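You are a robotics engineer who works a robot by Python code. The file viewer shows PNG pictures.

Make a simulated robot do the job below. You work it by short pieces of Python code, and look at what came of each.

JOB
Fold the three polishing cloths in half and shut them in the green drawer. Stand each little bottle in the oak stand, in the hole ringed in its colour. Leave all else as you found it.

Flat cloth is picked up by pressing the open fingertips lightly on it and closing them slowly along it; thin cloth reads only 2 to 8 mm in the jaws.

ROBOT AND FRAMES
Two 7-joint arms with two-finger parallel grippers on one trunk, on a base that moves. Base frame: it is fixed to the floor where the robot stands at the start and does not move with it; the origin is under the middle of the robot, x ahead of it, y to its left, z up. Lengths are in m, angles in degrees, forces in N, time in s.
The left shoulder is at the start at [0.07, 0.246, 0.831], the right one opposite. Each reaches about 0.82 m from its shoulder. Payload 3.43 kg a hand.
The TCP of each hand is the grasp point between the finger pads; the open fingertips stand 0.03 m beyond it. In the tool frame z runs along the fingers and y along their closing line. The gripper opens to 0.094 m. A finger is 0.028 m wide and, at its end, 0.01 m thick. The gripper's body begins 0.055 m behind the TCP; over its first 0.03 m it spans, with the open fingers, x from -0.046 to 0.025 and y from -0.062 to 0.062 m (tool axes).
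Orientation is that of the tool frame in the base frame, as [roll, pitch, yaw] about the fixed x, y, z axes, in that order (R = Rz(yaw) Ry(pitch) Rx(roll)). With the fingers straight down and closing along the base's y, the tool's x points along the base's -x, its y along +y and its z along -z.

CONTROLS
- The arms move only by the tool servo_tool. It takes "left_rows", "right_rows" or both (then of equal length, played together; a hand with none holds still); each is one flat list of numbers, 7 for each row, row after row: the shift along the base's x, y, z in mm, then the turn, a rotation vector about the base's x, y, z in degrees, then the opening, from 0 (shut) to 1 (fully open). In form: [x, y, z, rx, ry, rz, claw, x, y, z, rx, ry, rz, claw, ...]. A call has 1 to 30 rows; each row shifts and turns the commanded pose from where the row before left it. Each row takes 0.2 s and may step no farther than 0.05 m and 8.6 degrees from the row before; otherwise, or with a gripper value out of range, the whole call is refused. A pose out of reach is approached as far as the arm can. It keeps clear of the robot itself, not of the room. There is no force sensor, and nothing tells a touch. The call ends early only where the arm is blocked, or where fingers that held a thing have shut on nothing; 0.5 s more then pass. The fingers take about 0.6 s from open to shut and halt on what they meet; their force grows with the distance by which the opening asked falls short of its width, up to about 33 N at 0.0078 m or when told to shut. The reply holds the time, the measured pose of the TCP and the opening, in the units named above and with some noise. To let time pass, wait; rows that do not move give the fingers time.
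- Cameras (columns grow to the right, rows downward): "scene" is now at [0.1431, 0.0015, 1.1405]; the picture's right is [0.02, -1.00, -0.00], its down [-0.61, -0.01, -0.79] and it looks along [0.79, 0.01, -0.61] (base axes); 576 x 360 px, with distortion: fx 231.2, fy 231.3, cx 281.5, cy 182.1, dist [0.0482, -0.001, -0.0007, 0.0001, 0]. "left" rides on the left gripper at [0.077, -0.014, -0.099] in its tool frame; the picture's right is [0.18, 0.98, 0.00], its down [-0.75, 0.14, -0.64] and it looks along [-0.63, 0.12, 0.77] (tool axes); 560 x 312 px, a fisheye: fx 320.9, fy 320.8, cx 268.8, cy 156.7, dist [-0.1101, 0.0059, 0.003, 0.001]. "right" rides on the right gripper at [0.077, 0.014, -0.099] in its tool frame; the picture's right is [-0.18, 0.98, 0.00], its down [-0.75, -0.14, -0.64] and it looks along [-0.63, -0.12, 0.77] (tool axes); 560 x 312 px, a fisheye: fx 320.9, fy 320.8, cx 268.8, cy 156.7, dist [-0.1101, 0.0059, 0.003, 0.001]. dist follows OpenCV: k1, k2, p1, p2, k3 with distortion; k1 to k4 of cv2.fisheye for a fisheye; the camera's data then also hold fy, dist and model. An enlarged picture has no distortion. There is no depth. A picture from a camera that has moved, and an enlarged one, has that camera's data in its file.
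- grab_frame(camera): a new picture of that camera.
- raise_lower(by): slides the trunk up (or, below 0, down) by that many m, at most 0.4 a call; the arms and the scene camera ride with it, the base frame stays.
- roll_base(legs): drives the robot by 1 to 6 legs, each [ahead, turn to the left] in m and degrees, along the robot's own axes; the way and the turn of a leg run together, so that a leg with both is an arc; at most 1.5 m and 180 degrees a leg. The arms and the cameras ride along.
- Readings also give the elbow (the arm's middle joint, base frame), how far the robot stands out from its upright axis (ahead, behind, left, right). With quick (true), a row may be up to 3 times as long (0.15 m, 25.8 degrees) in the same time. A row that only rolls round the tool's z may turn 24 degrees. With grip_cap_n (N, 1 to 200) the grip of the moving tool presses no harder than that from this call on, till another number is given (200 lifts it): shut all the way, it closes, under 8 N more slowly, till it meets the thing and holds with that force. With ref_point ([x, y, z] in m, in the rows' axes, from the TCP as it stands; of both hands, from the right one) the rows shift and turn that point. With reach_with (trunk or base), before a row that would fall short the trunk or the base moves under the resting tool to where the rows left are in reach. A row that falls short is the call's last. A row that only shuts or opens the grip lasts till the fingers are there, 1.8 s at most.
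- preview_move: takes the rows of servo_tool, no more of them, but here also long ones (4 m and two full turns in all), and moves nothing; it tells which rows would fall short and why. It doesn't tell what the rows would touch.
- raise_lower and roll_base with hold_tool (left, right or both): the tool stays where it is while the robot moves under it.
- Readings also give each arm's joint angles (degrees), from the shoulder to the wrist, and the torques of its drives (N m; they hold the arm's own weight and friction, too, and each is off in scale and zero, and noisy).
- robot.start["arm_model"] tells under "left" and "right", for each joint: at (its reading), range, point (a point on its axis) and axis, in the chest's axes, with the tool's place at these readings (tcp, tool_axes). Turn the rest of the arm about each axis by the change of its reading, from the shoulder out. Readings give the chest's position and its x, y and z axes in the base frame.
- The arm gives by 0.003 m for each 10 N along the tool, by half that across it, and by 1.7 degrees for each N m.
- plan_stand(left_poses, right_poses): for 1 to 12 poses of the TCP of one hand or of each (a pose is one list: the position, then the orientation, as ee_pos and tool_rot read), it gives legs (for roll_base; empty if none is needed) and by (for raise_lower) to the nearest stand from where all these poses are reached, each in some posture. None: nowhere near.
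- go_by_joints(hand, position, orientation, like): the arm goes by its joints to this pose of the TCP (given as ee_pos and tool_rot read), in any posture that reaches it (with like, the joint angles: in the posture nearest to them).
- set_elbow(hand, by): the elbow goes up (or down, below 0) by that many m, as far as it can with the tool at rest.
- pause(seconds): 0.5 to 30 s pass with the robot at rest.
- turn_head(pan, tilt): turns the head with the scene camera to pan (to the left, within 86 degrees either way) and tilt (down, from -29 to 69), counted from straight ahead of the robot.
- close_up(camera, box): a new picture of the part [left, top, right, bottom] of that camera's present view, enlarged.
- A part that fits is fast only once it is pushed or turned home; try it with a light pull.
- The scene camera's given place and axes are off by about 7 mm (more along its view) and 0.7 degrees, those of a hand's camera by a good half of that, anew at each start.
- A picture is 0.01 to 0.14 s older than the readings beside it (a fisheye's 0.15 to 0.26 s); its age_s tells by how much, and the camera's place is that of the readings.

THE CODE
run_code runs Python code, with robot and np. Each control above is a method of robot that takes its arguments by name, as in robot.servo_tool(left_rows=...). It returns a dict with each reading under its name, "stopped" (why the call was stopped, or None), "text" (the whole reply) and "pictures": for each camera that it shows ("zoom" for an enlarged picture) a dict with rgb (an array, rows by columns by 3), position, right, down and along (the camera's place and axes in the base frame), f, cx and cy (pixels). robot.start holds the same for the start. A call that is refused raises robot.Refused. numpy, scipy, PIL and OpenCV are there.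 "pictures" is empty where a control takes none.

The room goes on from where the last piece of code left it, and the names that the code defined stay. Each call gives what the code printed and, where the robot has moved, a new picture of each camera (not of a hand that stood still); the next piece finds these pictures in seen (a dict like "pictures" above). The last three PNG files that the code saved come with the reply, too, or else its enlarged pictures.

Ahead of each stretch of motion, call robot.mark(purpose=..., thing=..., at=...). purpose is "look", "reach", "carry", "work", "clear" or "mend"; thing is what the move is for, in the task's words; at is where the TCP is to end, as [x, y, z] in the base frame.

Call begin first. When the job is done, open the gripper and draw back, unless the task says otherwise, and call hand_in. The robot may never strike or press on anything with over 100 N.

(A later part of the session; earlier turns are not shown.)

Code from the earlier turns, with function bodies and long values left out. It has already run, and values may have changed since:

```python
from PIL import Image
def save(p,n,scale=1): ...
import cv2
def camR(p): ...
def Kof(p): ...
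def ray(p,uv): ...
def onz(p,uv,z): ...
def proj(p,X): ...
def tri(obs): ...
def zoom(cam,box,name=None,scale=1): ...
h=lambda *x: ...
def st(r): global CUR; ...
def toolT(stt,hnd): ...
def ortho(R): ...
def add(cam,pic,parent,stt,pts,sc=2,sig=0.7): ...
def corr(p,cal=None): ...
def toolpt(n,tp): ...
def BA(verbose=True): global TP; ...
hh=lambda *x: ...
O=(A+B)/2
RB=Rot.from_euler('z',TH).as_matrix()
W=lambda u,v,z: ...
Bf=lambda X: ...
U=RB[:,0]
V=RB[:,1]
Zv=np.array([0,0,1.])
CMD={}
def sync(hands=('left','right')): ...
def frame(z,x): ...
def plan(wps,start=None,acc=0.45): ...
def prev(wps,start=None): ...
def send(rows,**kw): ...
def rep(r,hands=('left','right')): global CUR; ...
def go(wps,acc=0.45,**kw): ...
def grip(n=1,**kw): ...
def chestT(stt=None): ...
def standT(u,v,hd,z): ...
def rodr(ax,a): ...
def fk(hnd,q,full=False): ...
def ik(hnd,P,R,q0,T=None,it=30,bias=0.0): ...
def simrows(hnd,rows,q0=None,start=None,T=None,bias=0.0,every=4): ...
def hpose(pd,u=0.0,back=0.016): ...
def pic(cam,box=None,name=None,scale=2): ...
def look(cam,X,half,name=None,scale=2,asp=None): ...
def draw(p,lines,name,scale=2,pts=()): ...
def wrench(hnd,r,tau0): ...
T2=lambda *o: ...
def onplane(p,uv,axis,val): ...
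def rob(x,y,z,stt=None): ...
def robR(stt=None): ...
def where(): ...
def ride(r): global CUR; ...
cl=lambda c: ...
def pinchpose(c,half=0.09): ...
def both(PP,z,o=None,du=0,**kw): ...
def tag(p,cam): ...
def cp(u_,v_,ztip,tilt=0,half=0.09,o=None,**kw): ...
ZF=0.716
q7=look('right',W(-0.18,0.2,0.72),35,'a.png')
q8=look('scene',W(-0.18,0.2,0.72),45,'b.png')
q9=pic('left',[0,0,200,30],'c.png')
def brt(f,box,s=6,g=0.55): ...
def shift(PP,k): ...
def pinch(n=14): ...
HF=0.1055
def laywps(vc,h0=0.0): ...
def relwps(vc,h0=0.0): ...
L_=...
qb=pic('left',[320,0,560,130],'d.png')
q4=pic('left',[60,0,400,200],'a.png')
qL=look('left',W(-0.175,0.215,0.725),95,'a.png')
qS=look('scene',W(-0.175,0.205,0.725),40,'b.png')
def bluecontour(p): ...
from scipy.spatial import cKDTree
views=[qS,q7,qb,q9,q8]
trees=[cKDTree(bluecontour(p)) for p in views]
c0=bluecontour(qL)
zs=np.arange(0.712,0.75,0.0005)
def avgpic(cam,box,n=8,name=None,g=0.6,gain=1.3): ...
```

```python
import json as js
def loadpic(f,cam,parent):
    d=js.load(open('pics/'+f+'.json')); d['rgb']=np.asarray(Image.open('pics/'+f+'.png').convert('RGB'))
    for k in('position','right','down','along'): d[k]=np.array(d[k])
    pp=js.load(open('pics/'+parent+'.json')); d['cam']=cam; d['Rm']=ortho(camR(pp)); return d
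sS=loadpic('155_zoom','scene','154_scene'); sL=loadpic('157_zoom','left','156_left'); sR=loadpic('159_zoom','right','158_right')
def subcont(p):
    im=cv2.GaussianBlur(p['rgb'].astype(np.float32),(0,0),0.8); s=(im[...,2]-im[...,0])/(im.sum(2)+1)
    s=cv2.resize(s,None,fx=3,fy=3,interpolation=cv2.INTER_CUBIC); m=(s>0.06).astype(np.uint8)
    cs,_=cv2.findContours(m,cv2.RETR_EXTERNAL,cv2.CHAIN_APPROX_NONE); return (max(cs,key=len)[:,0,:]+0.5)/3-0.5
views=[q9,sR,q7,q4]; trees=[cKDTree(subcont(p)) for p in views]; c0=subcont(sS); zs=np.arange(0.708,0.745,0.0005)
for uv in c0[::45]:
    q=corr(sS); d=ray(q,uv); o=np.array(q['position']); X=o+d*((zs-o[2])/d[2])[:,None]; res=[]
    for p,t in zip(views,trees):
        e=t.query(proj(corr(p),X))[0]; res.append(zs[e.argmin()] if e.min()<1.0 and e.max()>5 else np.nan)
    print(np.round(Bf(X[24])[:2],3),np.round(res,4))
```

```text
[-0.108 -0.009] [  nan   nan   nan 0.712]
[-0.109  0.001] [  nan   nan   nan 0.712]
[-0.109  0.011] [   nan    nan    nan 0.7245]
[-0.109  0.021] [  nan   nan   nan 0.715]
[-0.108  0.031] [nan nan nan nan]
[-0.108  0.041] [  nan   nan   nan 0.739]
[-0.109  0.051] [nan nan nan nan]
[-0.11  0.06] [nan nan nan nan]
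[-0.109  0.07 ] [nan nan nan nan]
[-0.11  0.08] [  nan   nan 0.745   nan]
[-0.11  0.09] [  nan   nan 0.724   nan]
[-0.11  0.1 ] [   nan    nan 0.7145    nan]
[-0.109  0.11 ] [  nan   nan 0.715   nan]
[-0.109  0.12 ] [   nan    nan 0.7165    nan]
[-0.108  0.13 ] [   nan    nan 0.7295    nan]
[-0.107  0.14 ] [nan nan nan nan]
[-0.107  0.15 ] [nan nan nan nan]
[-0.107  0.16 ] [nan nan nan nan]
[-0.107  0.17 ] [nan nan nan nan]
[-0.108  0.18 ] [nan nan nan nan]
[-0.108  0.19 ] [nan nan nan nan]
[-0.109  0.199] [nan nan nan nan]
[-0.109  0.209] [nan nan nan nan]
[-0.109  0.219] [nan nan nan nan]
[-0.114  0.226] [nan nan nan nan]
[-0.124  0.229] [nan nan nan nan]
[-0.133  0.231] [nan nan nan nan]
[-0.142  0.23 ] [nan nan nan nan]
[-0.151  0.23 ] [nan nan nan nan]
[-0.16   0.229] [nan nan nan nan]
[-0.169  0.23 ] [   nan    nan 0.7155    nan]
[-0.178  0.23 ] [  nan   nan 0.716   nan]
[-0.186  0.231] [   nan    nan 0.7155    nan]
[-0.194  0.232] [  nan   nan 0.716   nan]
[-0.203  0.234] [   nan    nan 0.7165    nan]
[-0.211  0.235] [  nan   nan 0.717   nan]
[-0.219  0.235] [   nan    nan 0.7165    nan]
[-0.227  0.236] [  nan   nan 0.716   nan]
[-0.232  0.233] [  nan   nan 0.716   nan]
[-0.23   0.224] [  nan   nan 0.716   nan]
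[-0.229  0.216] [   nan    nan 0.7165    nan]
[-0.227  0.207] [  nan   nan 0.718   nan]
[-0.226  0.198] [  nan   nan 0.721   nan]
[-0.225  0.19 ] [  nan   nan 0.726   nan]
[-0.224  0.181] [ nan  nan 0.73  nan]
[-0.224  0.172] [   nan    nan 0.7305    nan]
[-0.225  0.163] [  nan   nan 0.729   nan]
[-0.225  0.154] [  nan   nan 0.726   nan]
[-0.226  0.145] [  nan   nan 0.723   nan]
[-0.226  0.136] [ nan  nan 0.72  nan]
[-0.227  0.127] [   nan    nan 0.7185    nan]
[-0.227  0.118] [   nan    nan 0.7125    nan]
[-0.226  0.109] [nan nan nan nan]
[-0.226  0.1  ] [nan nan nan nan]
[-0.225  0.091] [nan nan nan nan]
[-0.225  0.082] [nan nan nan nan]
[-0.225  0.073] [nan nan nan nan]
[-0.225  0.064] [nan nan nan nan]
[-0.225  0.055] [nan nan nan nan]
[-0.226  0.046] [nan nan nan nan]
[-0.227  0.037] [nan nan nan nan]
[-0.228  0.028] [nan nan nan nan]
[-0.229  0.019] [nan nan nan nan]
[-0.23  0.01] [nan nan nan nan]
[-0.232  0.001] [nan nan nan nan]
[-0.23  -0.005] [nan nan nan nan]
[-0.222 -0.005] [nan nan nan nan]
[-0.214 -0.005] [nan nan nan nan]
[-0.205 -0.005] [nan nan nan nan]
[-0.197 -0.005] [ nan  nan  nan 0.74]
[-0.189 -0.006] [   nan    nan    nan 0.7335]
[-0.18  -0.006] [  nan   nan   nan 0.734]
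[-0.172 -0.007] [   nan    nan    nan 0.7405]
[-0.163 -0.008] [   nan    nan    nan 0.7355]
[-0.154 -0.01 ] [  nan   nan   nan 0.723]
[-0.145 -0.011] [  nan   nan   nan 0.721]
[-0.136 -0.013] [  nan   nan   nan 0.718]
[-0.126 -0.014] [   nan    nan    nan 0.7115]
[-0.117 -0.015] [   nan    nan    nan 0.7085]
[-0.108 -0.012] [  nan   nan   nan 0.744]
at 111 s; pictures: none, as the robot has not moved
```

```python
qd=avgpic('left',[120,0,400,10],8)
def orthoimg(p,z,us,vs,key=None):
    uu,vv=np.meshgrid(us,vs,indexing='ij'); X=O+np.c_[uu.ravel(),vv.ravel(),np.full(uu.size,z)]@RB.T
    q=corr(p); c=(X-q['position'])@camR(q); mx=(q['f']*c[:,0]/c[:,2]+q['cx']).reshape(uu.shape).astype(np.float32); my=(q['f']*c[:,1]/c[:,2]+q['cy']).reshape(uu.shape).astype(np.float32)
    im=p.get('avg',p['rgb']).astype(np.float32); g=np.log(cv2.GaussianBlur(im.sum(2),(0,0),0.6)+5)
    bl=(cv2.GaussianBlur((im[...,2]-im[...,0])/(im.sum(2)+1),(0,0),1)>0.08).astype(np.float32)
    o=cv2.remap(g,mx,my,cv2.INTER_LINEAR); m=cv2.erode(cv2.remap(bl,mx,my,cv2.INTER_NEAREST),np.ones((9,9)))
    return (cv2.GaussianBlur(o,(0,0),1.2)-cv2.GaussianBlur(o,(0,0),5))*m,m
us=np.arange(-0.24,-0.10,0.0004); vs=np.arange(0.10,0.245,0.0004); zs=np.arange(0.710,0.742,0.0005)
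def sweep(p1,p2,sg=14):
    C=[]
    for z in zs:
        A,ma=orthoimg(p1,z,us,vs); B,mb=orthoimg(p2,z,us,vs); m=ma*mb; G=lambda x:cv2.GaussianBlur(x*m,(0,0),sg)
        C.append(G(A*B)/np.sqrt(G(A*A)*G(B*B)+1e-12)*(G(np.ones_like(m))>0.4))
    return np.array(C)
def table(C):
    Z=zs[C.argmax(0)]; Q=C.max(0)
    vi=[int((v-vs[0])/0.0004) for v in np.arange(0.225,0.115,-0.01)]
    print('u/v   ',' '.join('%8.3f'%vs[j] for j in vi))
    for u in np.arange(-0.115,-0.23,-0.0125):
        i=int((u-us[0])/0.0004); print('%.3f'%u,' '.join('%4.0f(%2.0f)'%((Z[i,j]-0.715)*1000,Q[i,j]*100) if Q[i,j]>0.2 else '    .   ' for j in vi))
for p1,p2 in((qd,q9),(qd,qb),(q9,sS),(sL,sS),(qb,q9)): table(sweep(p1,p2))
```

```text
u/v       0.225    0.215    0.205    0.195    0.185    0.175    0.165    0.155    0.145    0.135    0.125
-0.115   -5(72)   -5(34)     .      -4(23)     .        .       0(22)    2(26)    2(42)     .        .   
-0.128   -5(77)     .        .      -1(25)   -1(26)   -1(21)     .        .        .        .        .   
-0.140   -5(48)     .        .        .        .        .        .        .        .        .        .   
-0.152     .        .        .        .        .        .        .        .        .        .        .   
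-0.165    7(22)     .        .        .        .        .        .        .        .        .        .   
-0.177     .        .        .        .        .        .       2(20)     .        .        .        .   
-0.190    0(33)     .        .        .        .        .        .        .        .        .        .   
-0.202   -5(40)     .        .        .      -1(20)   24(28)    2(26)     .        .        .        .   
-0.215     .        .        .        .        .        .        .        .        .        .        .   
-0.227     .        .        .        .        .        .      -0(25)     .        .        .        .   
u/v       0.225    0.215    0.205    0.195    0.185    0.175    0.165    0.155    0.145    0.135    0.125
-0.115   -5(83)   -3(45)   -2(27)   -2(42)   -2(33)     .        .        .        .        .        .   
-0.128   -2(82)   -1(26)   13(20)   -0(25)     .        .      -5(21)     .        .        .        .   
-0.140    1(74)    2(32)    2(30)     .        .        .        .        .        .        .        .   
-0.152   18(41)     .       2(22)     .        .        .        .        .        .        .        .   
-0.165   -2(26)    2(25)   13(25)   12(26)   13(24)   14(25)     .        .        .        .        .   
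-0.177     .       2(28)    1(28)   12(33)   15(29)     .        .        .        .        .        .   
-0.190    2(34)    3(22)    7(29)   -3(21)   15(29)     .        .        .        .        .        .   
-0.202   24(50)    2(23)    7(30)   11(23)   14(24)   10(21)     .        .        .        .        .   
-0.215   13(34)     .        .       9(31)   15(25)   16(31)     .        .        .        .        .   
-0.227   -5(20)     .       2(26)    2(34)     .       7(20)     .        .        .        .        .   
u/v       0.225    0.215    0.205    0.195    0.185    0.175    0.165    0.155    0.145    0.135    0.125
-0.115     .        .        .        .      13(34)   12(23)   23(24)     .        .        .      -3(22)
-0.128   11(36)   20(21)     .        .        .      13(20)     .        .        .        .        .   
-0.140   14(29)     .      10(21)     .        .        .        .        .        .        .        .   
-0.152   13(22)     .        .        .        .        .        .        .        .        .        .   
-0.165   13(24)     .        .        .        .        .        .        .        .        .        .   
-0.177     .        .      25(21)   26(21)     .        .        .        .        .        .        .   
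-0.190     .        .      23(24)     .        .        .        .        .        .        .        .   
-0.202     .        .        .      22(21)     .        .        .        .        .        .        .   
-0.215     .        .        .        .        .        .        .        .        .        .        .   
-0.227     .        .        .        .        .        .        .        .        .        .        .   
u/v       0.225    0.215    0.205    0.195    0.185    0.175    0.165    0.155    0.145    0.135    0.125
-0.115     .        .        .        .      22(23)     .        .        .        .        .      -4(26)
-0.128     .        .        .        .        .        .        .      -1(24)     .        .        .   
-0.140     .        .        .        .        .        .        .        .        .        .        .   
-0.152     .        .        .        .        .        .        .        .        .      -2(22)   26(31)
-0.165     .        .      -5(28)     .        .        .        .        .        .        .       2(21)
-0.177     .        .       5(47)   22(31)     .        .        .        .        .        .      17(21)
-0.190     .        .        .      26(40)     .        .        .        .        .        .        .   
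-0.202     .        .        .      27(34)     .        .        .        .        .        .        .   
-0.215     .        .        .        .        .        .        .        .        .        .        .   
-0.227     .        .        .        .        .        .        .        .        .        .        .   
u/v       0.225    0.215    0.205    0.195    0.185    0.175    0.165    0.155    0.145    0.135    0.125
-0.115   -4(86)   -4(44)   -3(23)   -2(21)     .      -2(21)   -3(30)     .        .        .        .   
-0.128   -4(83)   -3(35)   -2(27)   -2(20)     .        .       8(23)     .        .        .        .   
-0.140   -4(57)   -2(21)    8(30)    8(20)     .        .        .        .        .        .        .   
-0.152   -5(26)     .        .       8(26)     .        .        .      20(23)    4(22)     .        .   
-0.165    9(23)     .        .        .       1(22)     .        .        .        .        .        .   
-0.177     .        .       6(21)     .        .        .        .        .        .        .        .   
-0.190   -3(27)     .        .        .        .        .        .        .        .        .       2(21)
-0.202   -5(21)     .        .        .        .        .        .        .        .        .        .   
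-0.215     .        .        .       1(20)     .        .        .        .        .        .        .   
-0.227     .        .        .        .        .       6(36)    5(27)    4(23)     .        .        .
at 111 s; pictures: 258_zoom.png, 259_zoom.png, 260_zoom.png
```

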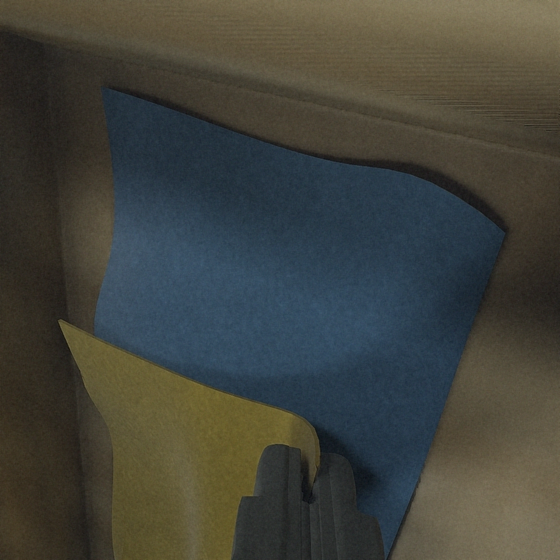

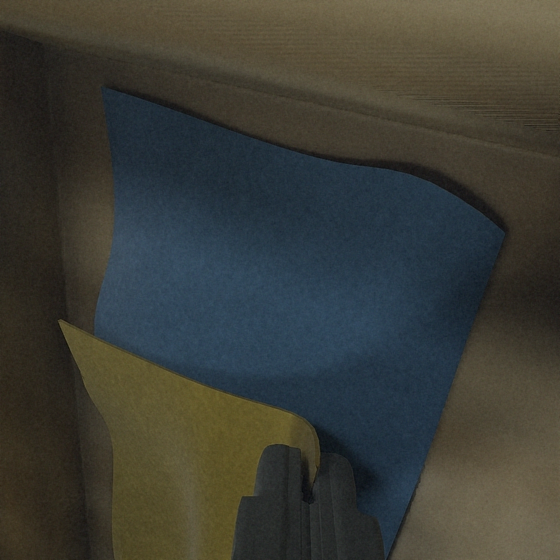

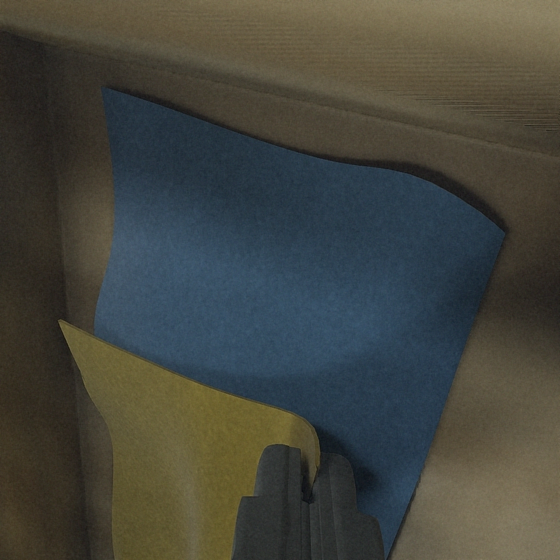

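```python
z=ZF+0.003; v0=0.05; vc=-0.095
up=[cp(-0.16,v0,z+0.055,-41,HF,v=0.025,r=0.02),cp(-0.205,v0,z+0.10,-45,HF,v=0.025,r=0.015),cp(-0.212,v0-0.02,z+0.128,-48,HF,v=0.025,r=0.012),cp(-0.215,vc,z+0.126,-50,HF,v=0.03,r=0.01)]
L_=[cp(-0.236,vc,z+0.110,-50,HF,v=0.015),cp(-0.234,vc,z+0.094,-50,HF,v=0.01,r=0.005),cp(-0.215,vc,z+0.083,-48,HF,v=0.012,r=0.008),cp(-0.186,vc,z+0.064,-45,HF,v=0.012,r=0.008),cp(-0.166,vc,z+0.048,-42,HF,v=0.012,r=0.008),cp(-0.146,vc,z+0.035,-36,HF,v=0.012,r=0.008),cp(-0.129,vc,z+0.023,-30,HF,v=0.012)]
pv=prev(up+L_)
rows,_=plan(up+L_); simrows('left',rows['left']); simrows('right',rows['right'])
if 'every row is in reach' in pv['text']:
    robot.mark(purpose='mend',thing='yellow polishing cloth: lay it on the pink one, to free the blue one',at=list(L_[-1]['left'][0]))
    go(up+L_[:1])
    q4=pic('left',[100,0,460,230],'a.png'); q5=pic('right',[80,0,440,230],'b.png'); q6=look('scene',W(-0.18,0.1,0.73),90,'c.png')
```

```text
25 rows; every row is in reach
0 [-0.12  0.16  0.77] [107.   1.  37.  96. -19. -70. -33.] 0.0 [-0.15  0.33  1.19]
4 [-0.18  0.15  0.84] [113.   5.  39. 105.  -6. -83. -28.] 0.0 [-0.17  0.34  1.22]
8 [-0.19  0.06  0.87] [112.  -5.  47.  99.   5. -88. -20.] 0.0 [-0.15  0.29  1.22]
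12 [-0.21  0.01  0.85] [108. -14.  49.  95.   6. -84. -18.] 0.0 [-0.15  0.25  1.2 ]
16 [-0.18  0.01  0.82] [104. -16.  46.  88.   3. -84. -20.] 0.0 [-0.14  0.24  1.18]
20 [-0.15  0.01  0.79] [101. -18.  44.  80.   0. -83. -22.] 0.0 [-0.14  0.23  1.16]
24 [-0.11  0.01  0.77] [103. -20.  42.  80.  -9. -72. -25.] 0.0 [-0.14  0.22  1.17]
0 [-0.12 -0.06  0.77] [ 81.  50.  65. 119. -55. -81.  11.] 0.0 [-0.04 -0.36  1.08]
4 [-0.18 -0.06  0.84] [ 84.  53.  66. 127. -39. -86.  14.] 0.0 [-0.04 -0.37  1.1 ]
8 [-0.19 -0.15  0.87] [  89.   75.   62.  137.  -33. -100.   11.] 0.0 [-0.12 -0.45  1.11]
12 [-0.21 -0.2   0.85] [  87.   88.   57.  139.  -39. -105.    6.] 0.0 [-0.17 -0.48  1.11]
16 [-0.18 -0.2   0.82] [  85.   83.   56.  133.  -43. -100.    1.] 0.0 [-0.15 -0.47  1.11]
20 [-0.15 -0.2   0.79] [ 84.  79.  57. 127. -47. -96.  -4.] 0.0 [-0.14 -0.46  1.11]
24 [-0.11 -0.2   0.77] [ 84.  79.  58. 127. -61. -88.  -5.] 0.0 [-0.14 -0.46  1.11]
t 113.9 stopped None chest z 1.1303
  left uvz [-0.2127  0.0099  0.8496] err mm [-0.5 -0.6  0.7] deg 0.3 w 0.0025 q [108.2, -13.4, 49.6, 95.6, 5.8, -83.3, -18.1] tau [9.41, 3.54, 3.75, -1.61, 0.31, -0.37, -0.09] elb [-0.15  0.25  1.2 ]
  right uvz [-0.2132 -0.2007  0.8495] err mm [-0.9 -0.2  0.6] deg 0.0 w 0.0025 q [88.7, 88.4, 55.1, 139.9, -38.5, -105.6, 6.2] tau [4.87, 0.59, 5.17, 3.69, 0.57, 0.0, -0.04] elb [-0.18 -0.49  1.11]
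at 114 s; pictures: scene, right, left, a.png, b.png, c.png
```

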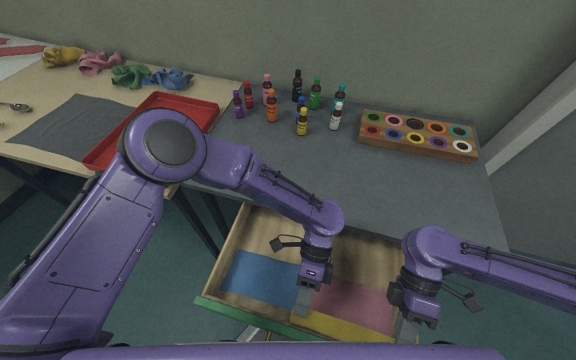

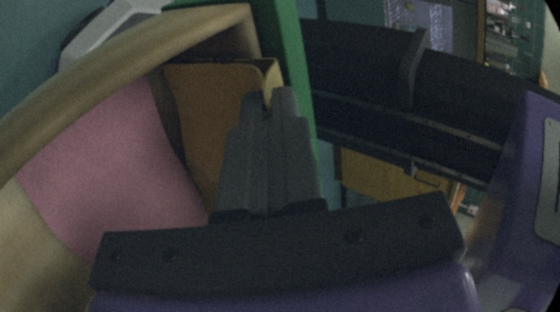

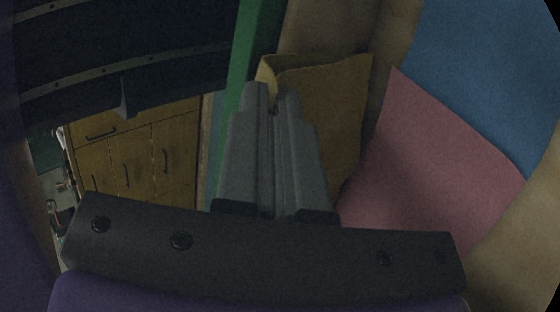

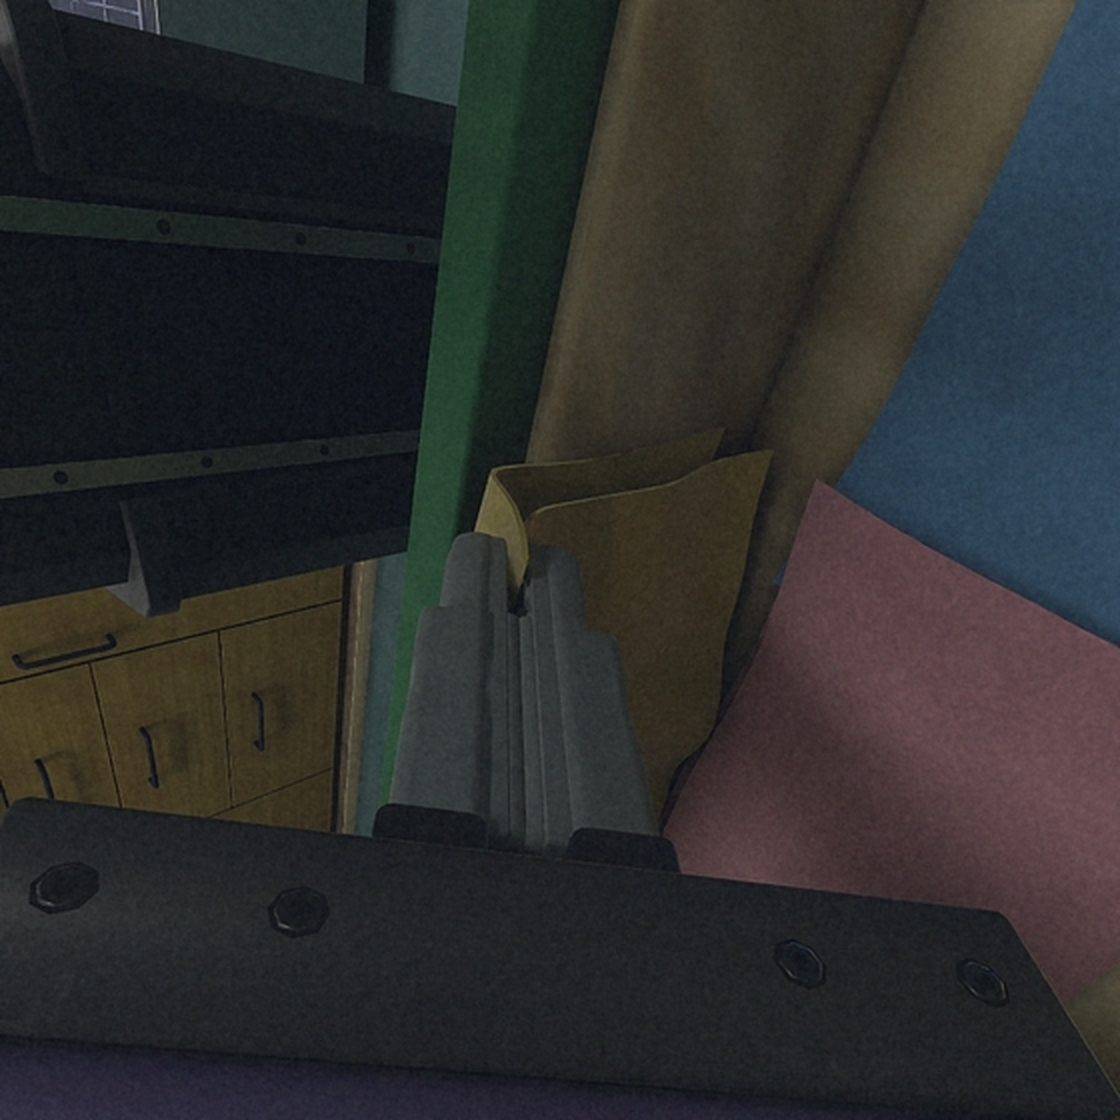

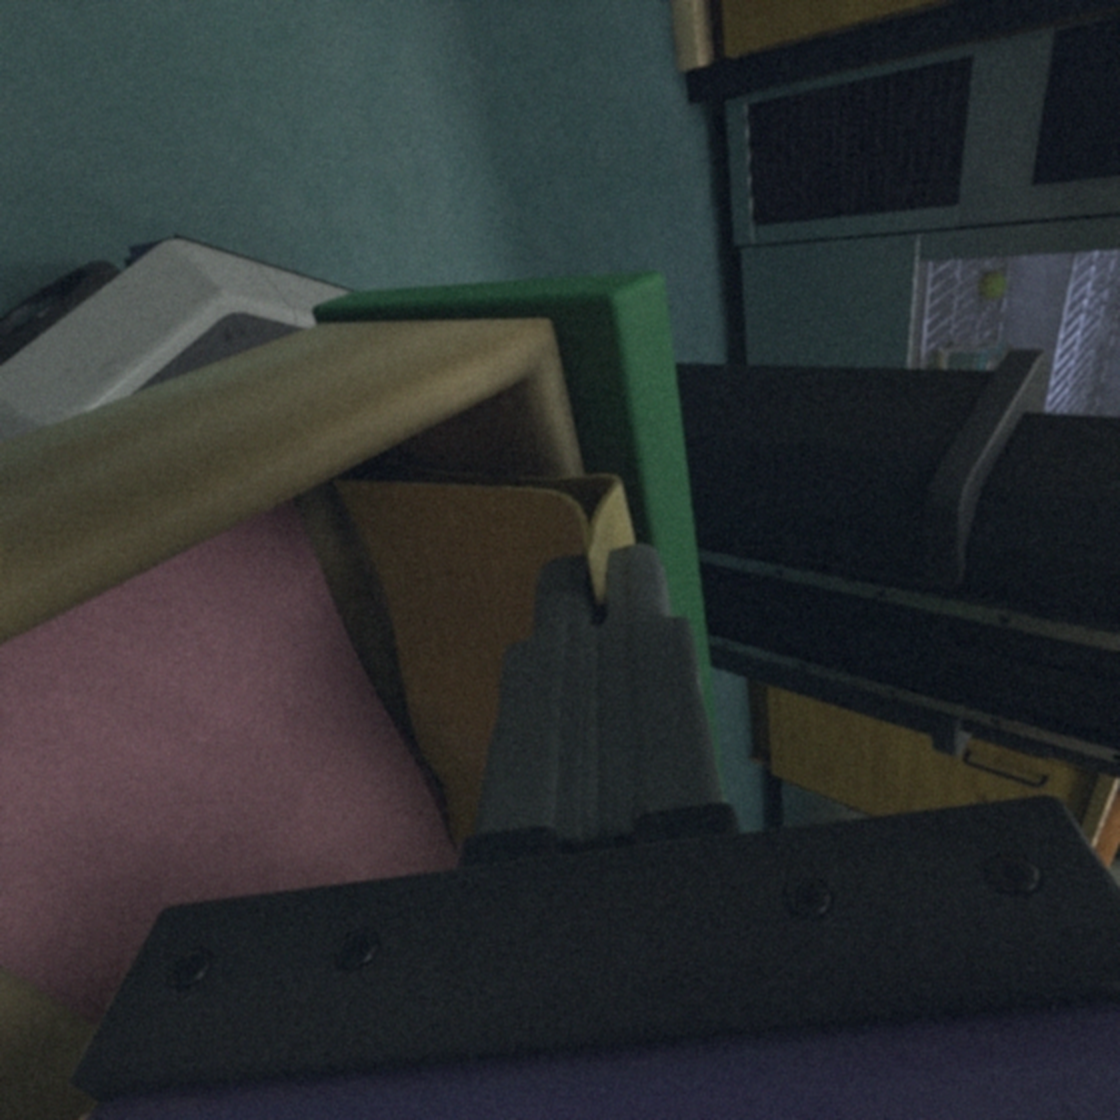

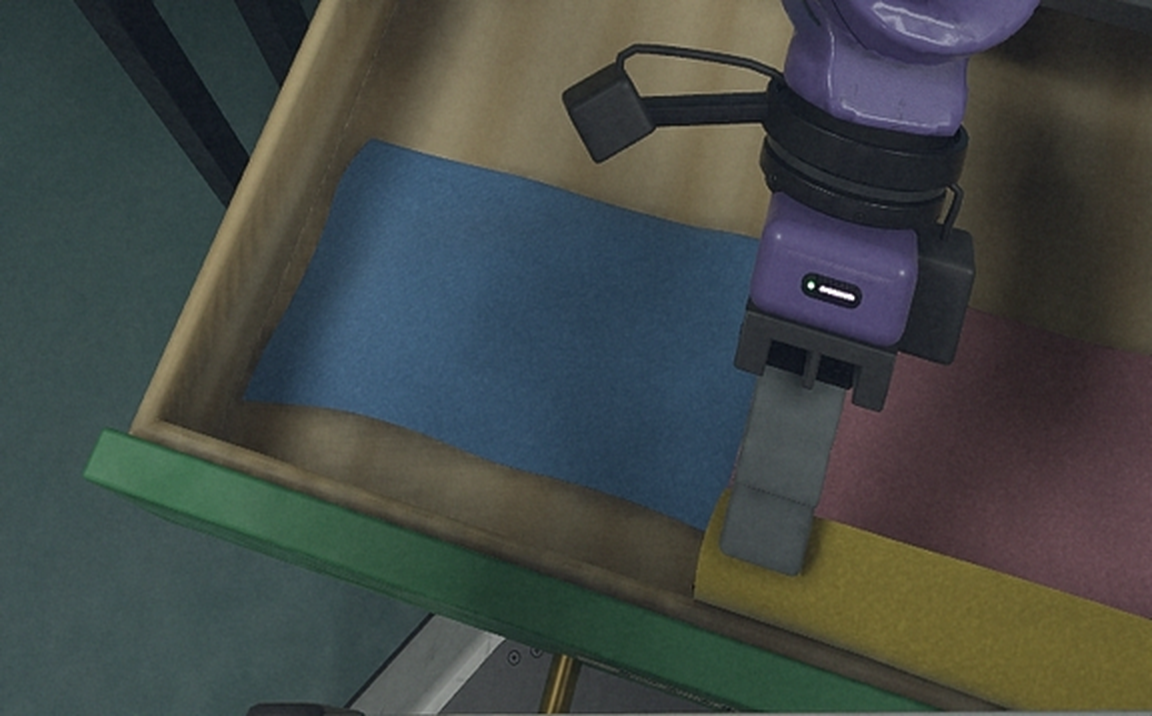

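```python
qe=avgpic('left',[300,0,560,5],6,'a.png')
go(L_[1:])
q4=pic('left',[60,0,400,200],'b.png'); q6=look('scene',W(-0.18,-0.02,0.73),110,'c.png')
```

```text
t 117.5 stopped None chest z 1.1305
  left uvz [-0.1141  0.0097  0.7692] err mm [-0.6 -0.8  0.4] deg 0.3 w 0.0025 q [96.1, -13.8, 49.4, 80.0, -20.7, -77.0, -16.1] tau [10.41, 1.81, 4.64, -1.32, 0.17, -0.16, -0.05] elb [-0.14  0.25  1.14]
  right uvz [-0.1136 -0.2004  0.7697] err mm [-0.1  0.1  0.9] deg 0.1 w 0.0025 q [82.9, 79.1, 59.0, 126.7, -60.6, -88.5, -4.2] tau [7.42, 1.22, 6.51, 2.8, 0.29, 0.06, -0.07] elb [-0.14 -0.46  1.11]
at 118 s; pictures: scene, right, left, a.png, b.png, c.png
```

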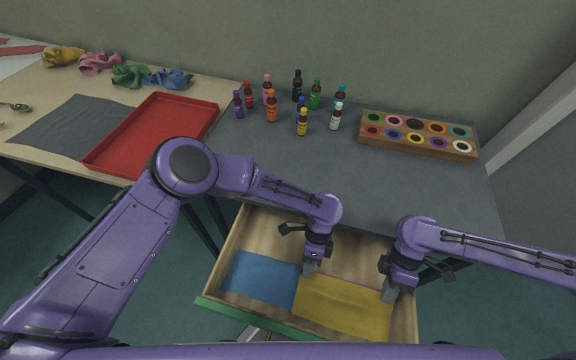

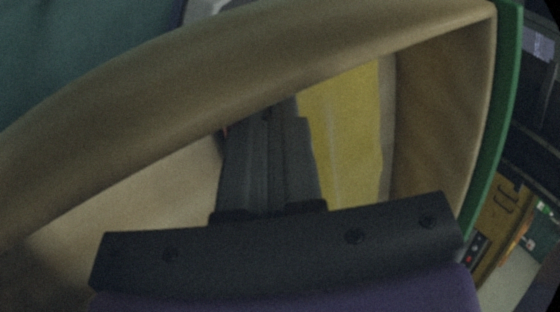

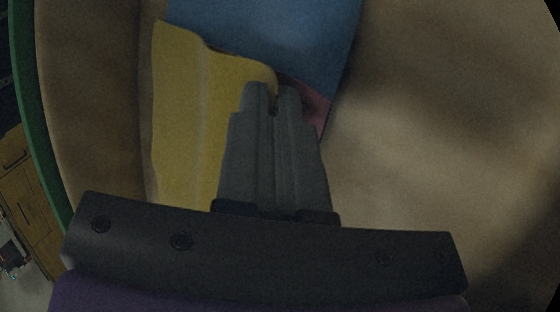

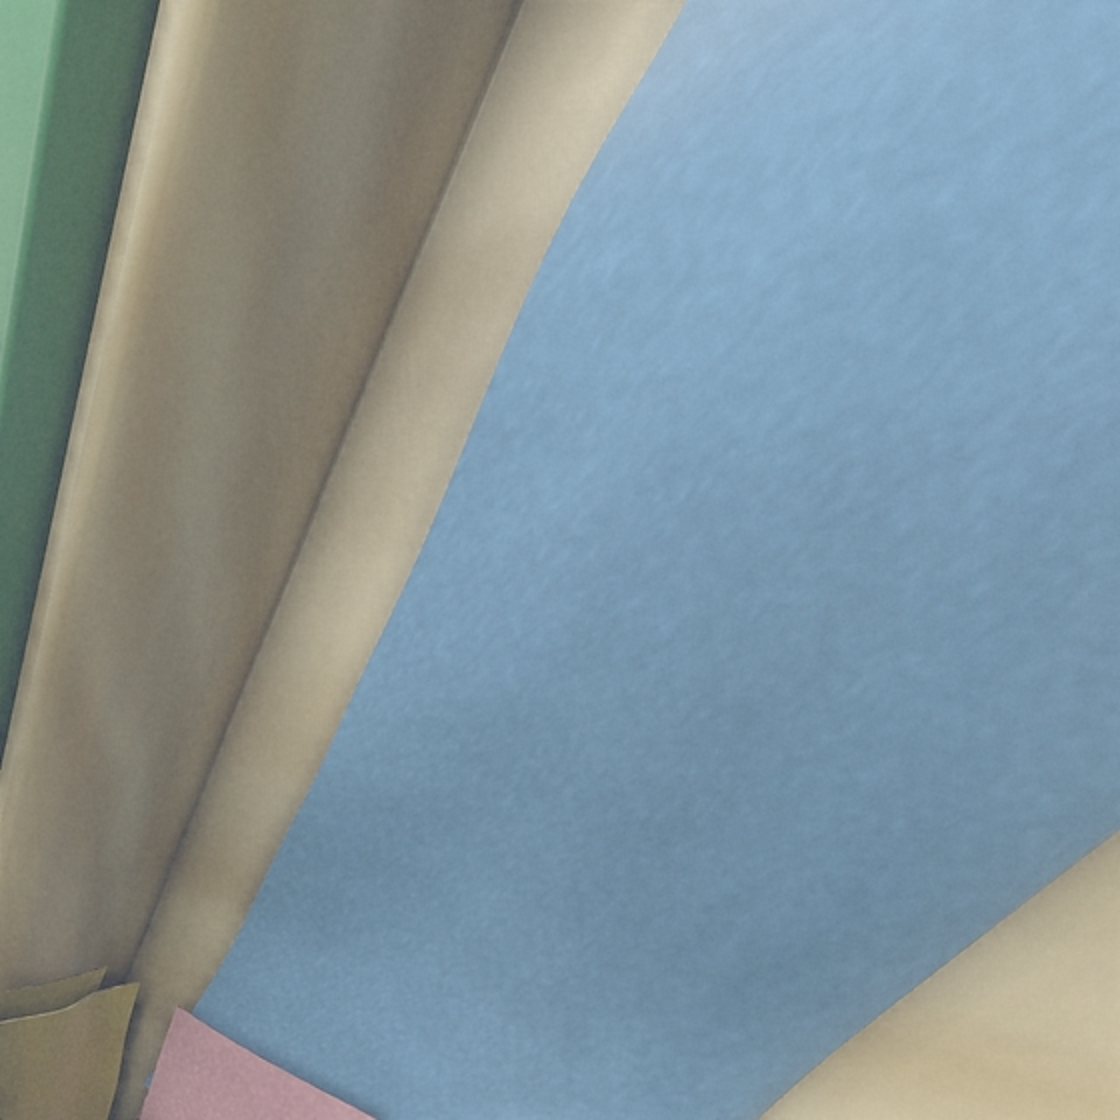

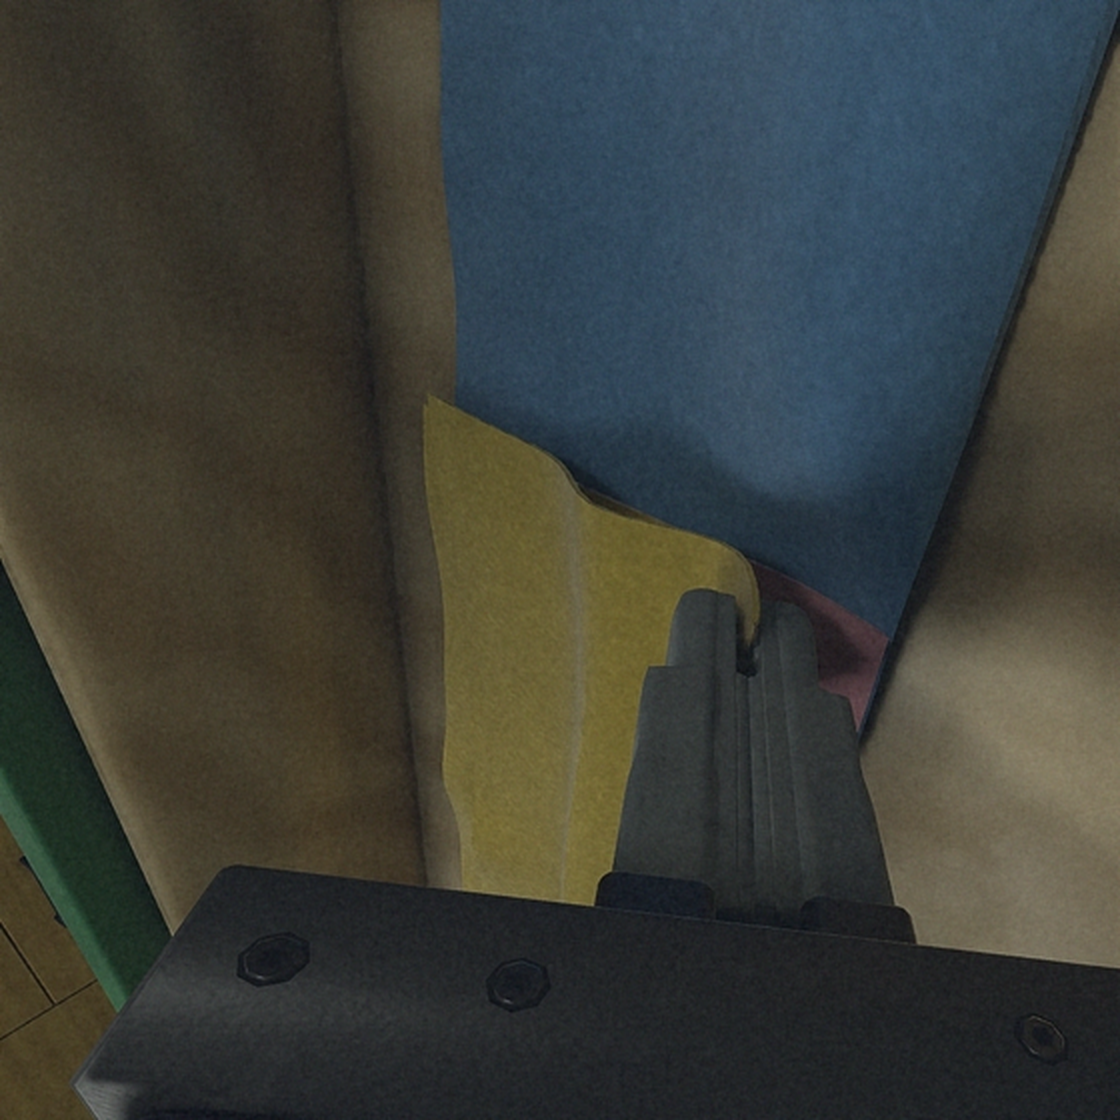

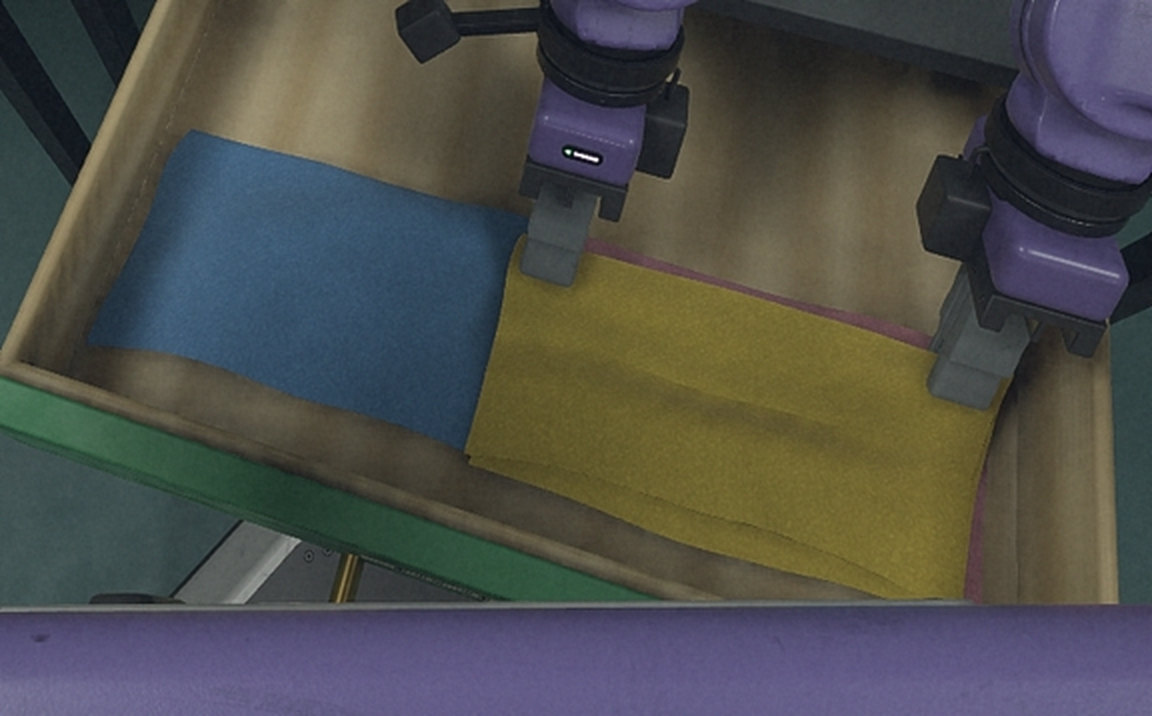

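```python
def one(hnd,u_,v_,ztip,tilt=0,o=None,side=0,**kw):
    t=np.radians(tilt); d=U*np.sin(t)-Zv*np.cos(t)+V*np.tan(np.radians(side)); d/=np.linalg.norm(d)
    return dict({hnd:(W(u_,v_,ztip)-0.031*d,frame(d,V if hnd=='left' else -V),o)},**kw)
rel=[cp(-0.123,vc,z+0.022,-28,HF,0,v=0.008),cp(-0.122,vc,z+0.028,-26,HF,0.34,g=0.12),cp(-0.108,vc,z+0.062,-15,HF,0.40,v=0.015,r=0.015)]
w1_=dict(one('left',-0.11,0.09,0.83,0,0.5),**one('right',-0.08,-0.15,0.86,0,0.4),v=0.035,r=0.04)
w2_=dict(one('left',-0.1355,0.209,0.80,0,0.555),**one('right',-0.04,-0.03,0.875,0,0.4),v=0.035,r=0.025)
w3_=dict(one('left',-0.1355,0.209,0.745,0,0.555),v=0.02)
pv=prev(rel+[w1_,w2_,w3_])
if 'every row is in reach' in pv['text']:
    robot.mark(purpose='mend',thing='blue polishing cloth: check its left end for a tucked layer',at=list(w3_['left'][0]))
    go(rel+[w1_,w2_,w3_])
    q6=look('scene',W(-0.18,0.0,0.73),120,'a.png'); q5=look('right',W(-0.17,0.15,0.73),90,'b.png')
```

```text
17 rows; right hand would fall short: row 9, 10 (row 9: joint 4 at its end (1 is at the shoulder); short by 0.029 m and 5.0 degrees; the last pose is in reach with the trunk moved by -0.1 m; with reach_with the robot looks for a place from which the rows are in reach)
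at 118 s; pictures: scene
```

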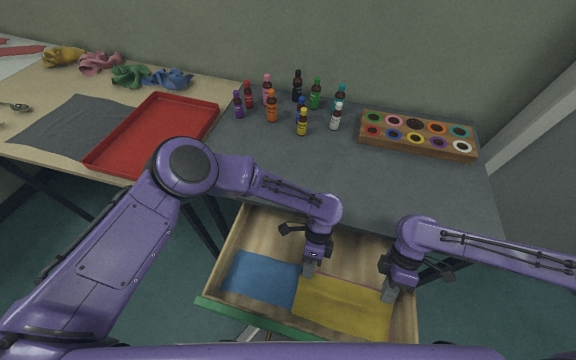

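```python
rel=[cp(-0.123,vc,z+0.022,-28,HF,0,v=0.008),cp(-0.122,vc,z+0.028,-26,HF,0.34,g=0.12),cp(-0.112,vc,z+0.062,-22,HF,0.40,v=0.015,r=0.015)]
w1_=dict(one('left',-0.11,0.11,0.82,-8,0.5),**one('right',-0.09,-0.12,0.84,-22,0.4),v=0.035,r=0.04)
w2_=dict(one('left',-0.1355,0.209,0.80,0,0.555),**one('right',-0.065,-0.03,0.85,-15,0.4),v=0.035,r=0.025)
w3_=dict(one('left',-0.1355,0.209,0.745,0,0.555),v=0.02)
pv=prev(rel+[w1_,w2_,w3_])
if 'every row is in reach' in pv['text']:
    robot.mark(purpose='mend',thing='blue polishing cloth: check its left end for a tucked layer',at=list(w3_['left'][0]))
    go(rel+[w1_,w2_,w3_])
    q6=look('scene',W(-0.18,0.0,0.73),120,'a.png'); q5=look('right',W(-0.17,0.15,0.73),90,'b.png')
```

```text
16 rows; every row is in reach
t 121.3 stopped None chest z 1.1299
  left uvz [-0.136   0.2087  0.7763] err mm [-0.5 -0.3  0.3] deg 0.1 w 0.0518 q [121.9, 9.8, 28.0, 125.8, -80.2, -33.0, -1.6] tau [8.6, 0.37, 2.64, -1.09, -0.07, 0.06, -0.03] elb [-0.19  0.36  1.26]
  right uvz [-0.0581 -0.0298  0.8803] err mm [-1.1  0.2  0.4] deg 0.1 w 0.0367 q [96.7, 50.2, 71.3, 124.8, -51.6, -91.6, 24.5] tau [13.4, -0.41, 8.19, 0.7, 0.29, 0.18, -0.01] elb [-0.03 -0.35  1.14]
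at 121 s; pictures: scene, right, left, a.png, b.png
```

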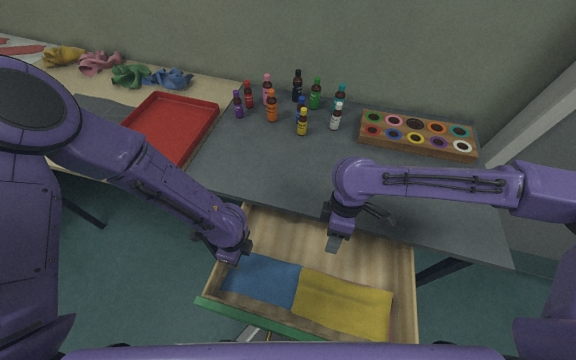

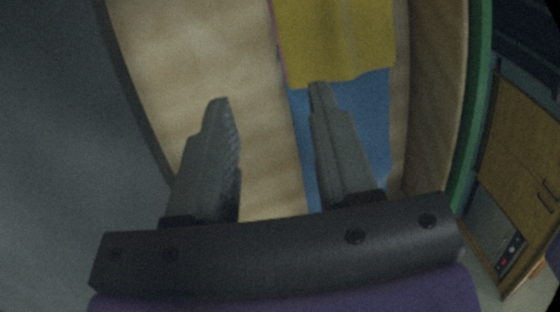

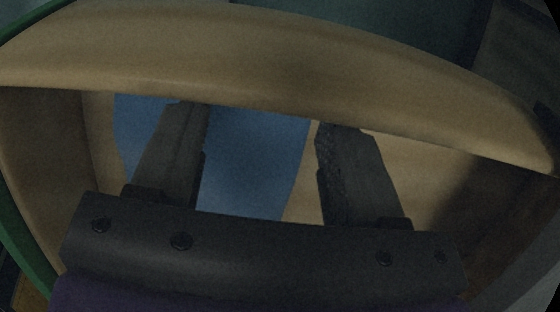

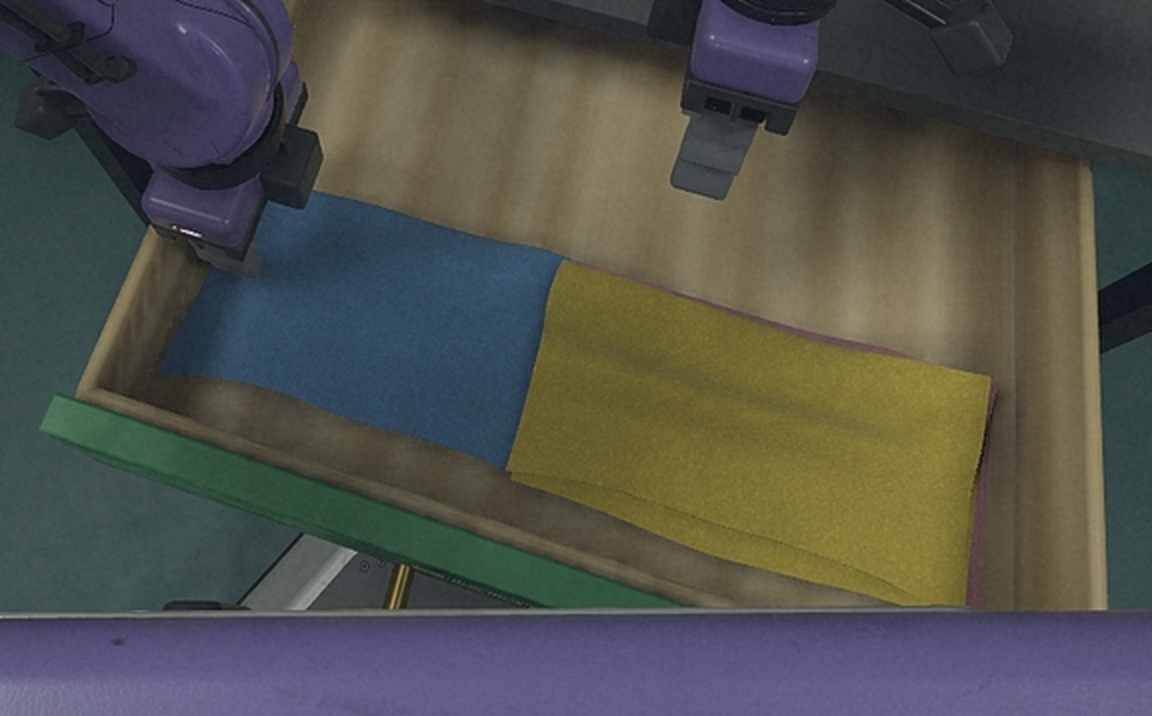

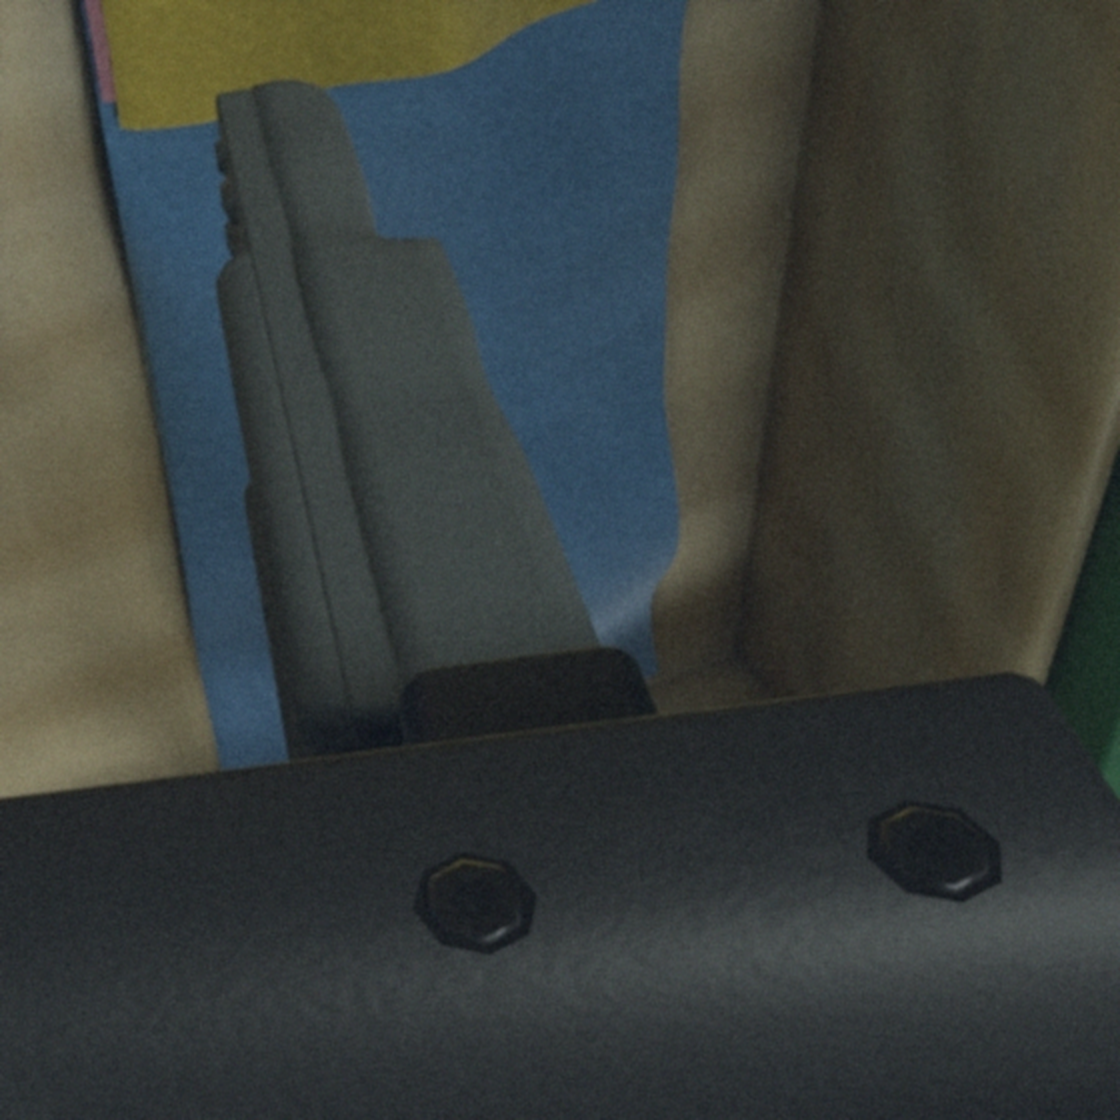

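```python
Pm=W(-0.137,0.209,0.0)
go([dict(left=(Pm+Zv*0.756,None,None),v=0.012,r=0.002),dict(left=(Pm+Zv*0.7475,None,None),v=0.005)])
lag=CUR['left_ee_pos'][2]-CMD['left'][0][2]; print(lag)
def pinch1(k,n=12):
    rows={k:np.r_[np.c_[np.zeros((n,2)),np.full(n,0.05),np.zeros((n,3)),np.linspace(CMD[k][2],0,n+1)[1:]],np.zeros((1,7))]}
    r=send(rows); CMD[k][0]=CMD[k][0]+Zv*0.00005*n; CMD[k][2]=0; rep(r,[k])
if lag>0.0015: pinch1('left')
q6=look('scene',W(-0.17,0.16,0.73),60,'a.png')
```

```text
t 122.5 stopped None chest z 1.1302
  left uvz [-0.1377  0.2086  0.7516] err mm [-0.7 -0.4  4.1] deg 0.3 w 0.0518 q [117.8, 7.2, 26.3, 123.1, -85.4, -30.6, 1.8] tau [6.58, -0.42, 1.87, -0.08, -0.05, -0.03, -0.08] elb [-0.18  0.35  1.24]
0.0040999999999999925
t 130.3 stopped None chest z 1.13
  left uvz [-0.1381  0.208   0.7518] err mm [-1.1 -1.   3.7] deg 0.4 w 0.0047 q [118.0, 6.7, 26.4, 123.1, -85.1, -30.6, 2.0] tau [8.06, 0.5, 1.45, -0.72, -0.07, -0.05, -0.02] elb [-0.18  0.35  1.24]
at 130 s; pictures: scene, left, a.png
```

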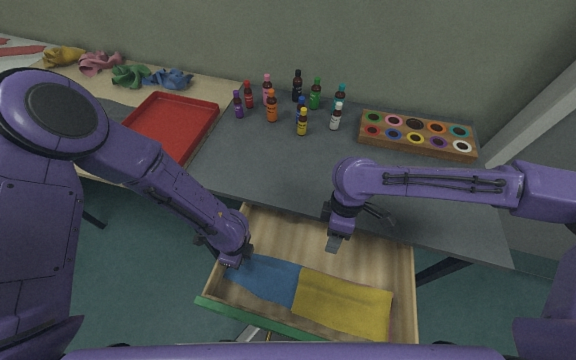

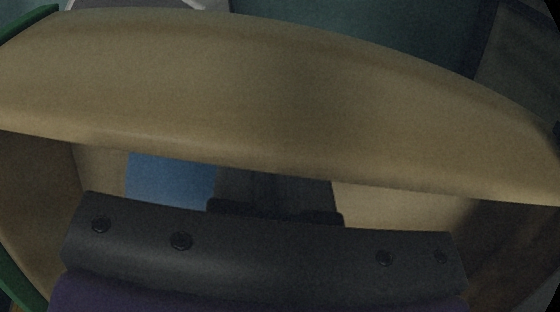

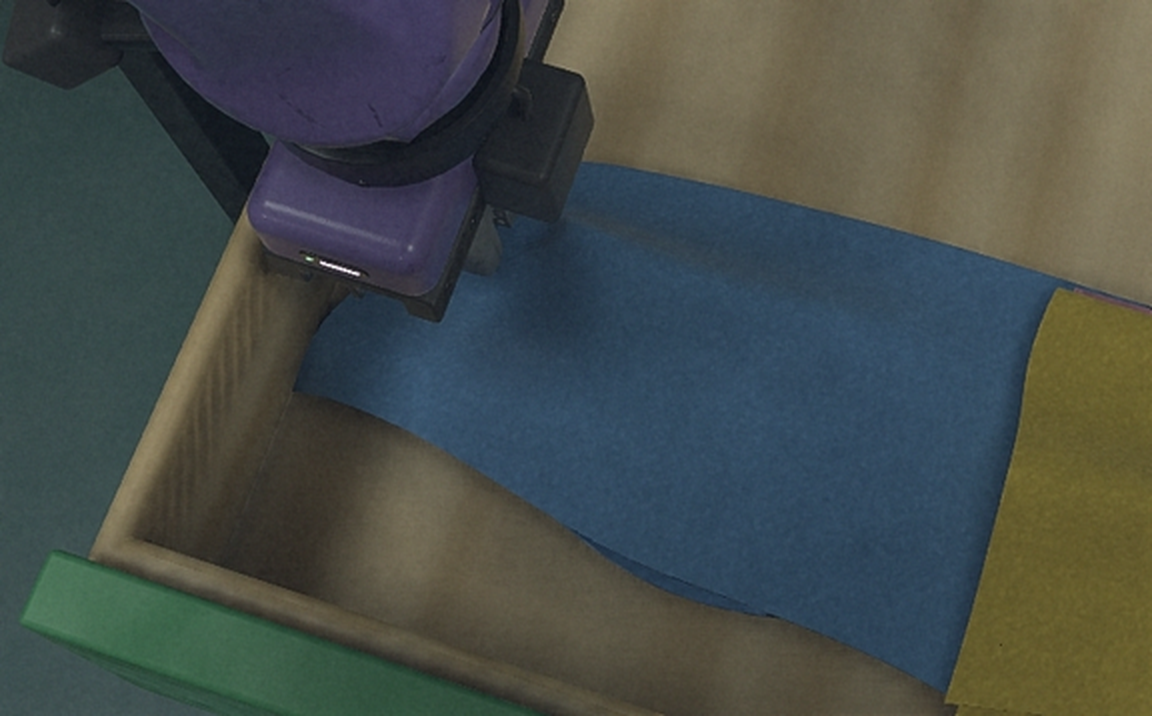

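```python
wps=[one('left',-0.140,0.203,0.745,-5,0,v=0.012,r=0.01),one('left',-0.158,0.178,0.787,-22,0,v=0.015)]
pv=prev(wps)
go(wps)
q4=pic('left',[100,0,460,230],'a.png'); q6=look('scene',W(-0.17,0.15,0.75),60,'b.png'); q5=look('right',W(-0.17,0.15,0.75),90,'c.png')
```

```text
7 rows; every row is in reach
t 132.3 stopped None chest z 1.1299
  left uvz [-0.1467  0.1775  0.8171] err mm [-0.3 -0.5  1.4] deg 0.2 w 0.0022 q [117.1, 13.0, 39.6, 114.9, -35.1, -62.2, -23.4] tau [10.35, 0.85, 3.97, -1.51, 0.24, -0.2, 0.02] elb [-0.19  0.38  1.24]
at 132 s; pictures: scene, left, a.png, b.png, c.png
```

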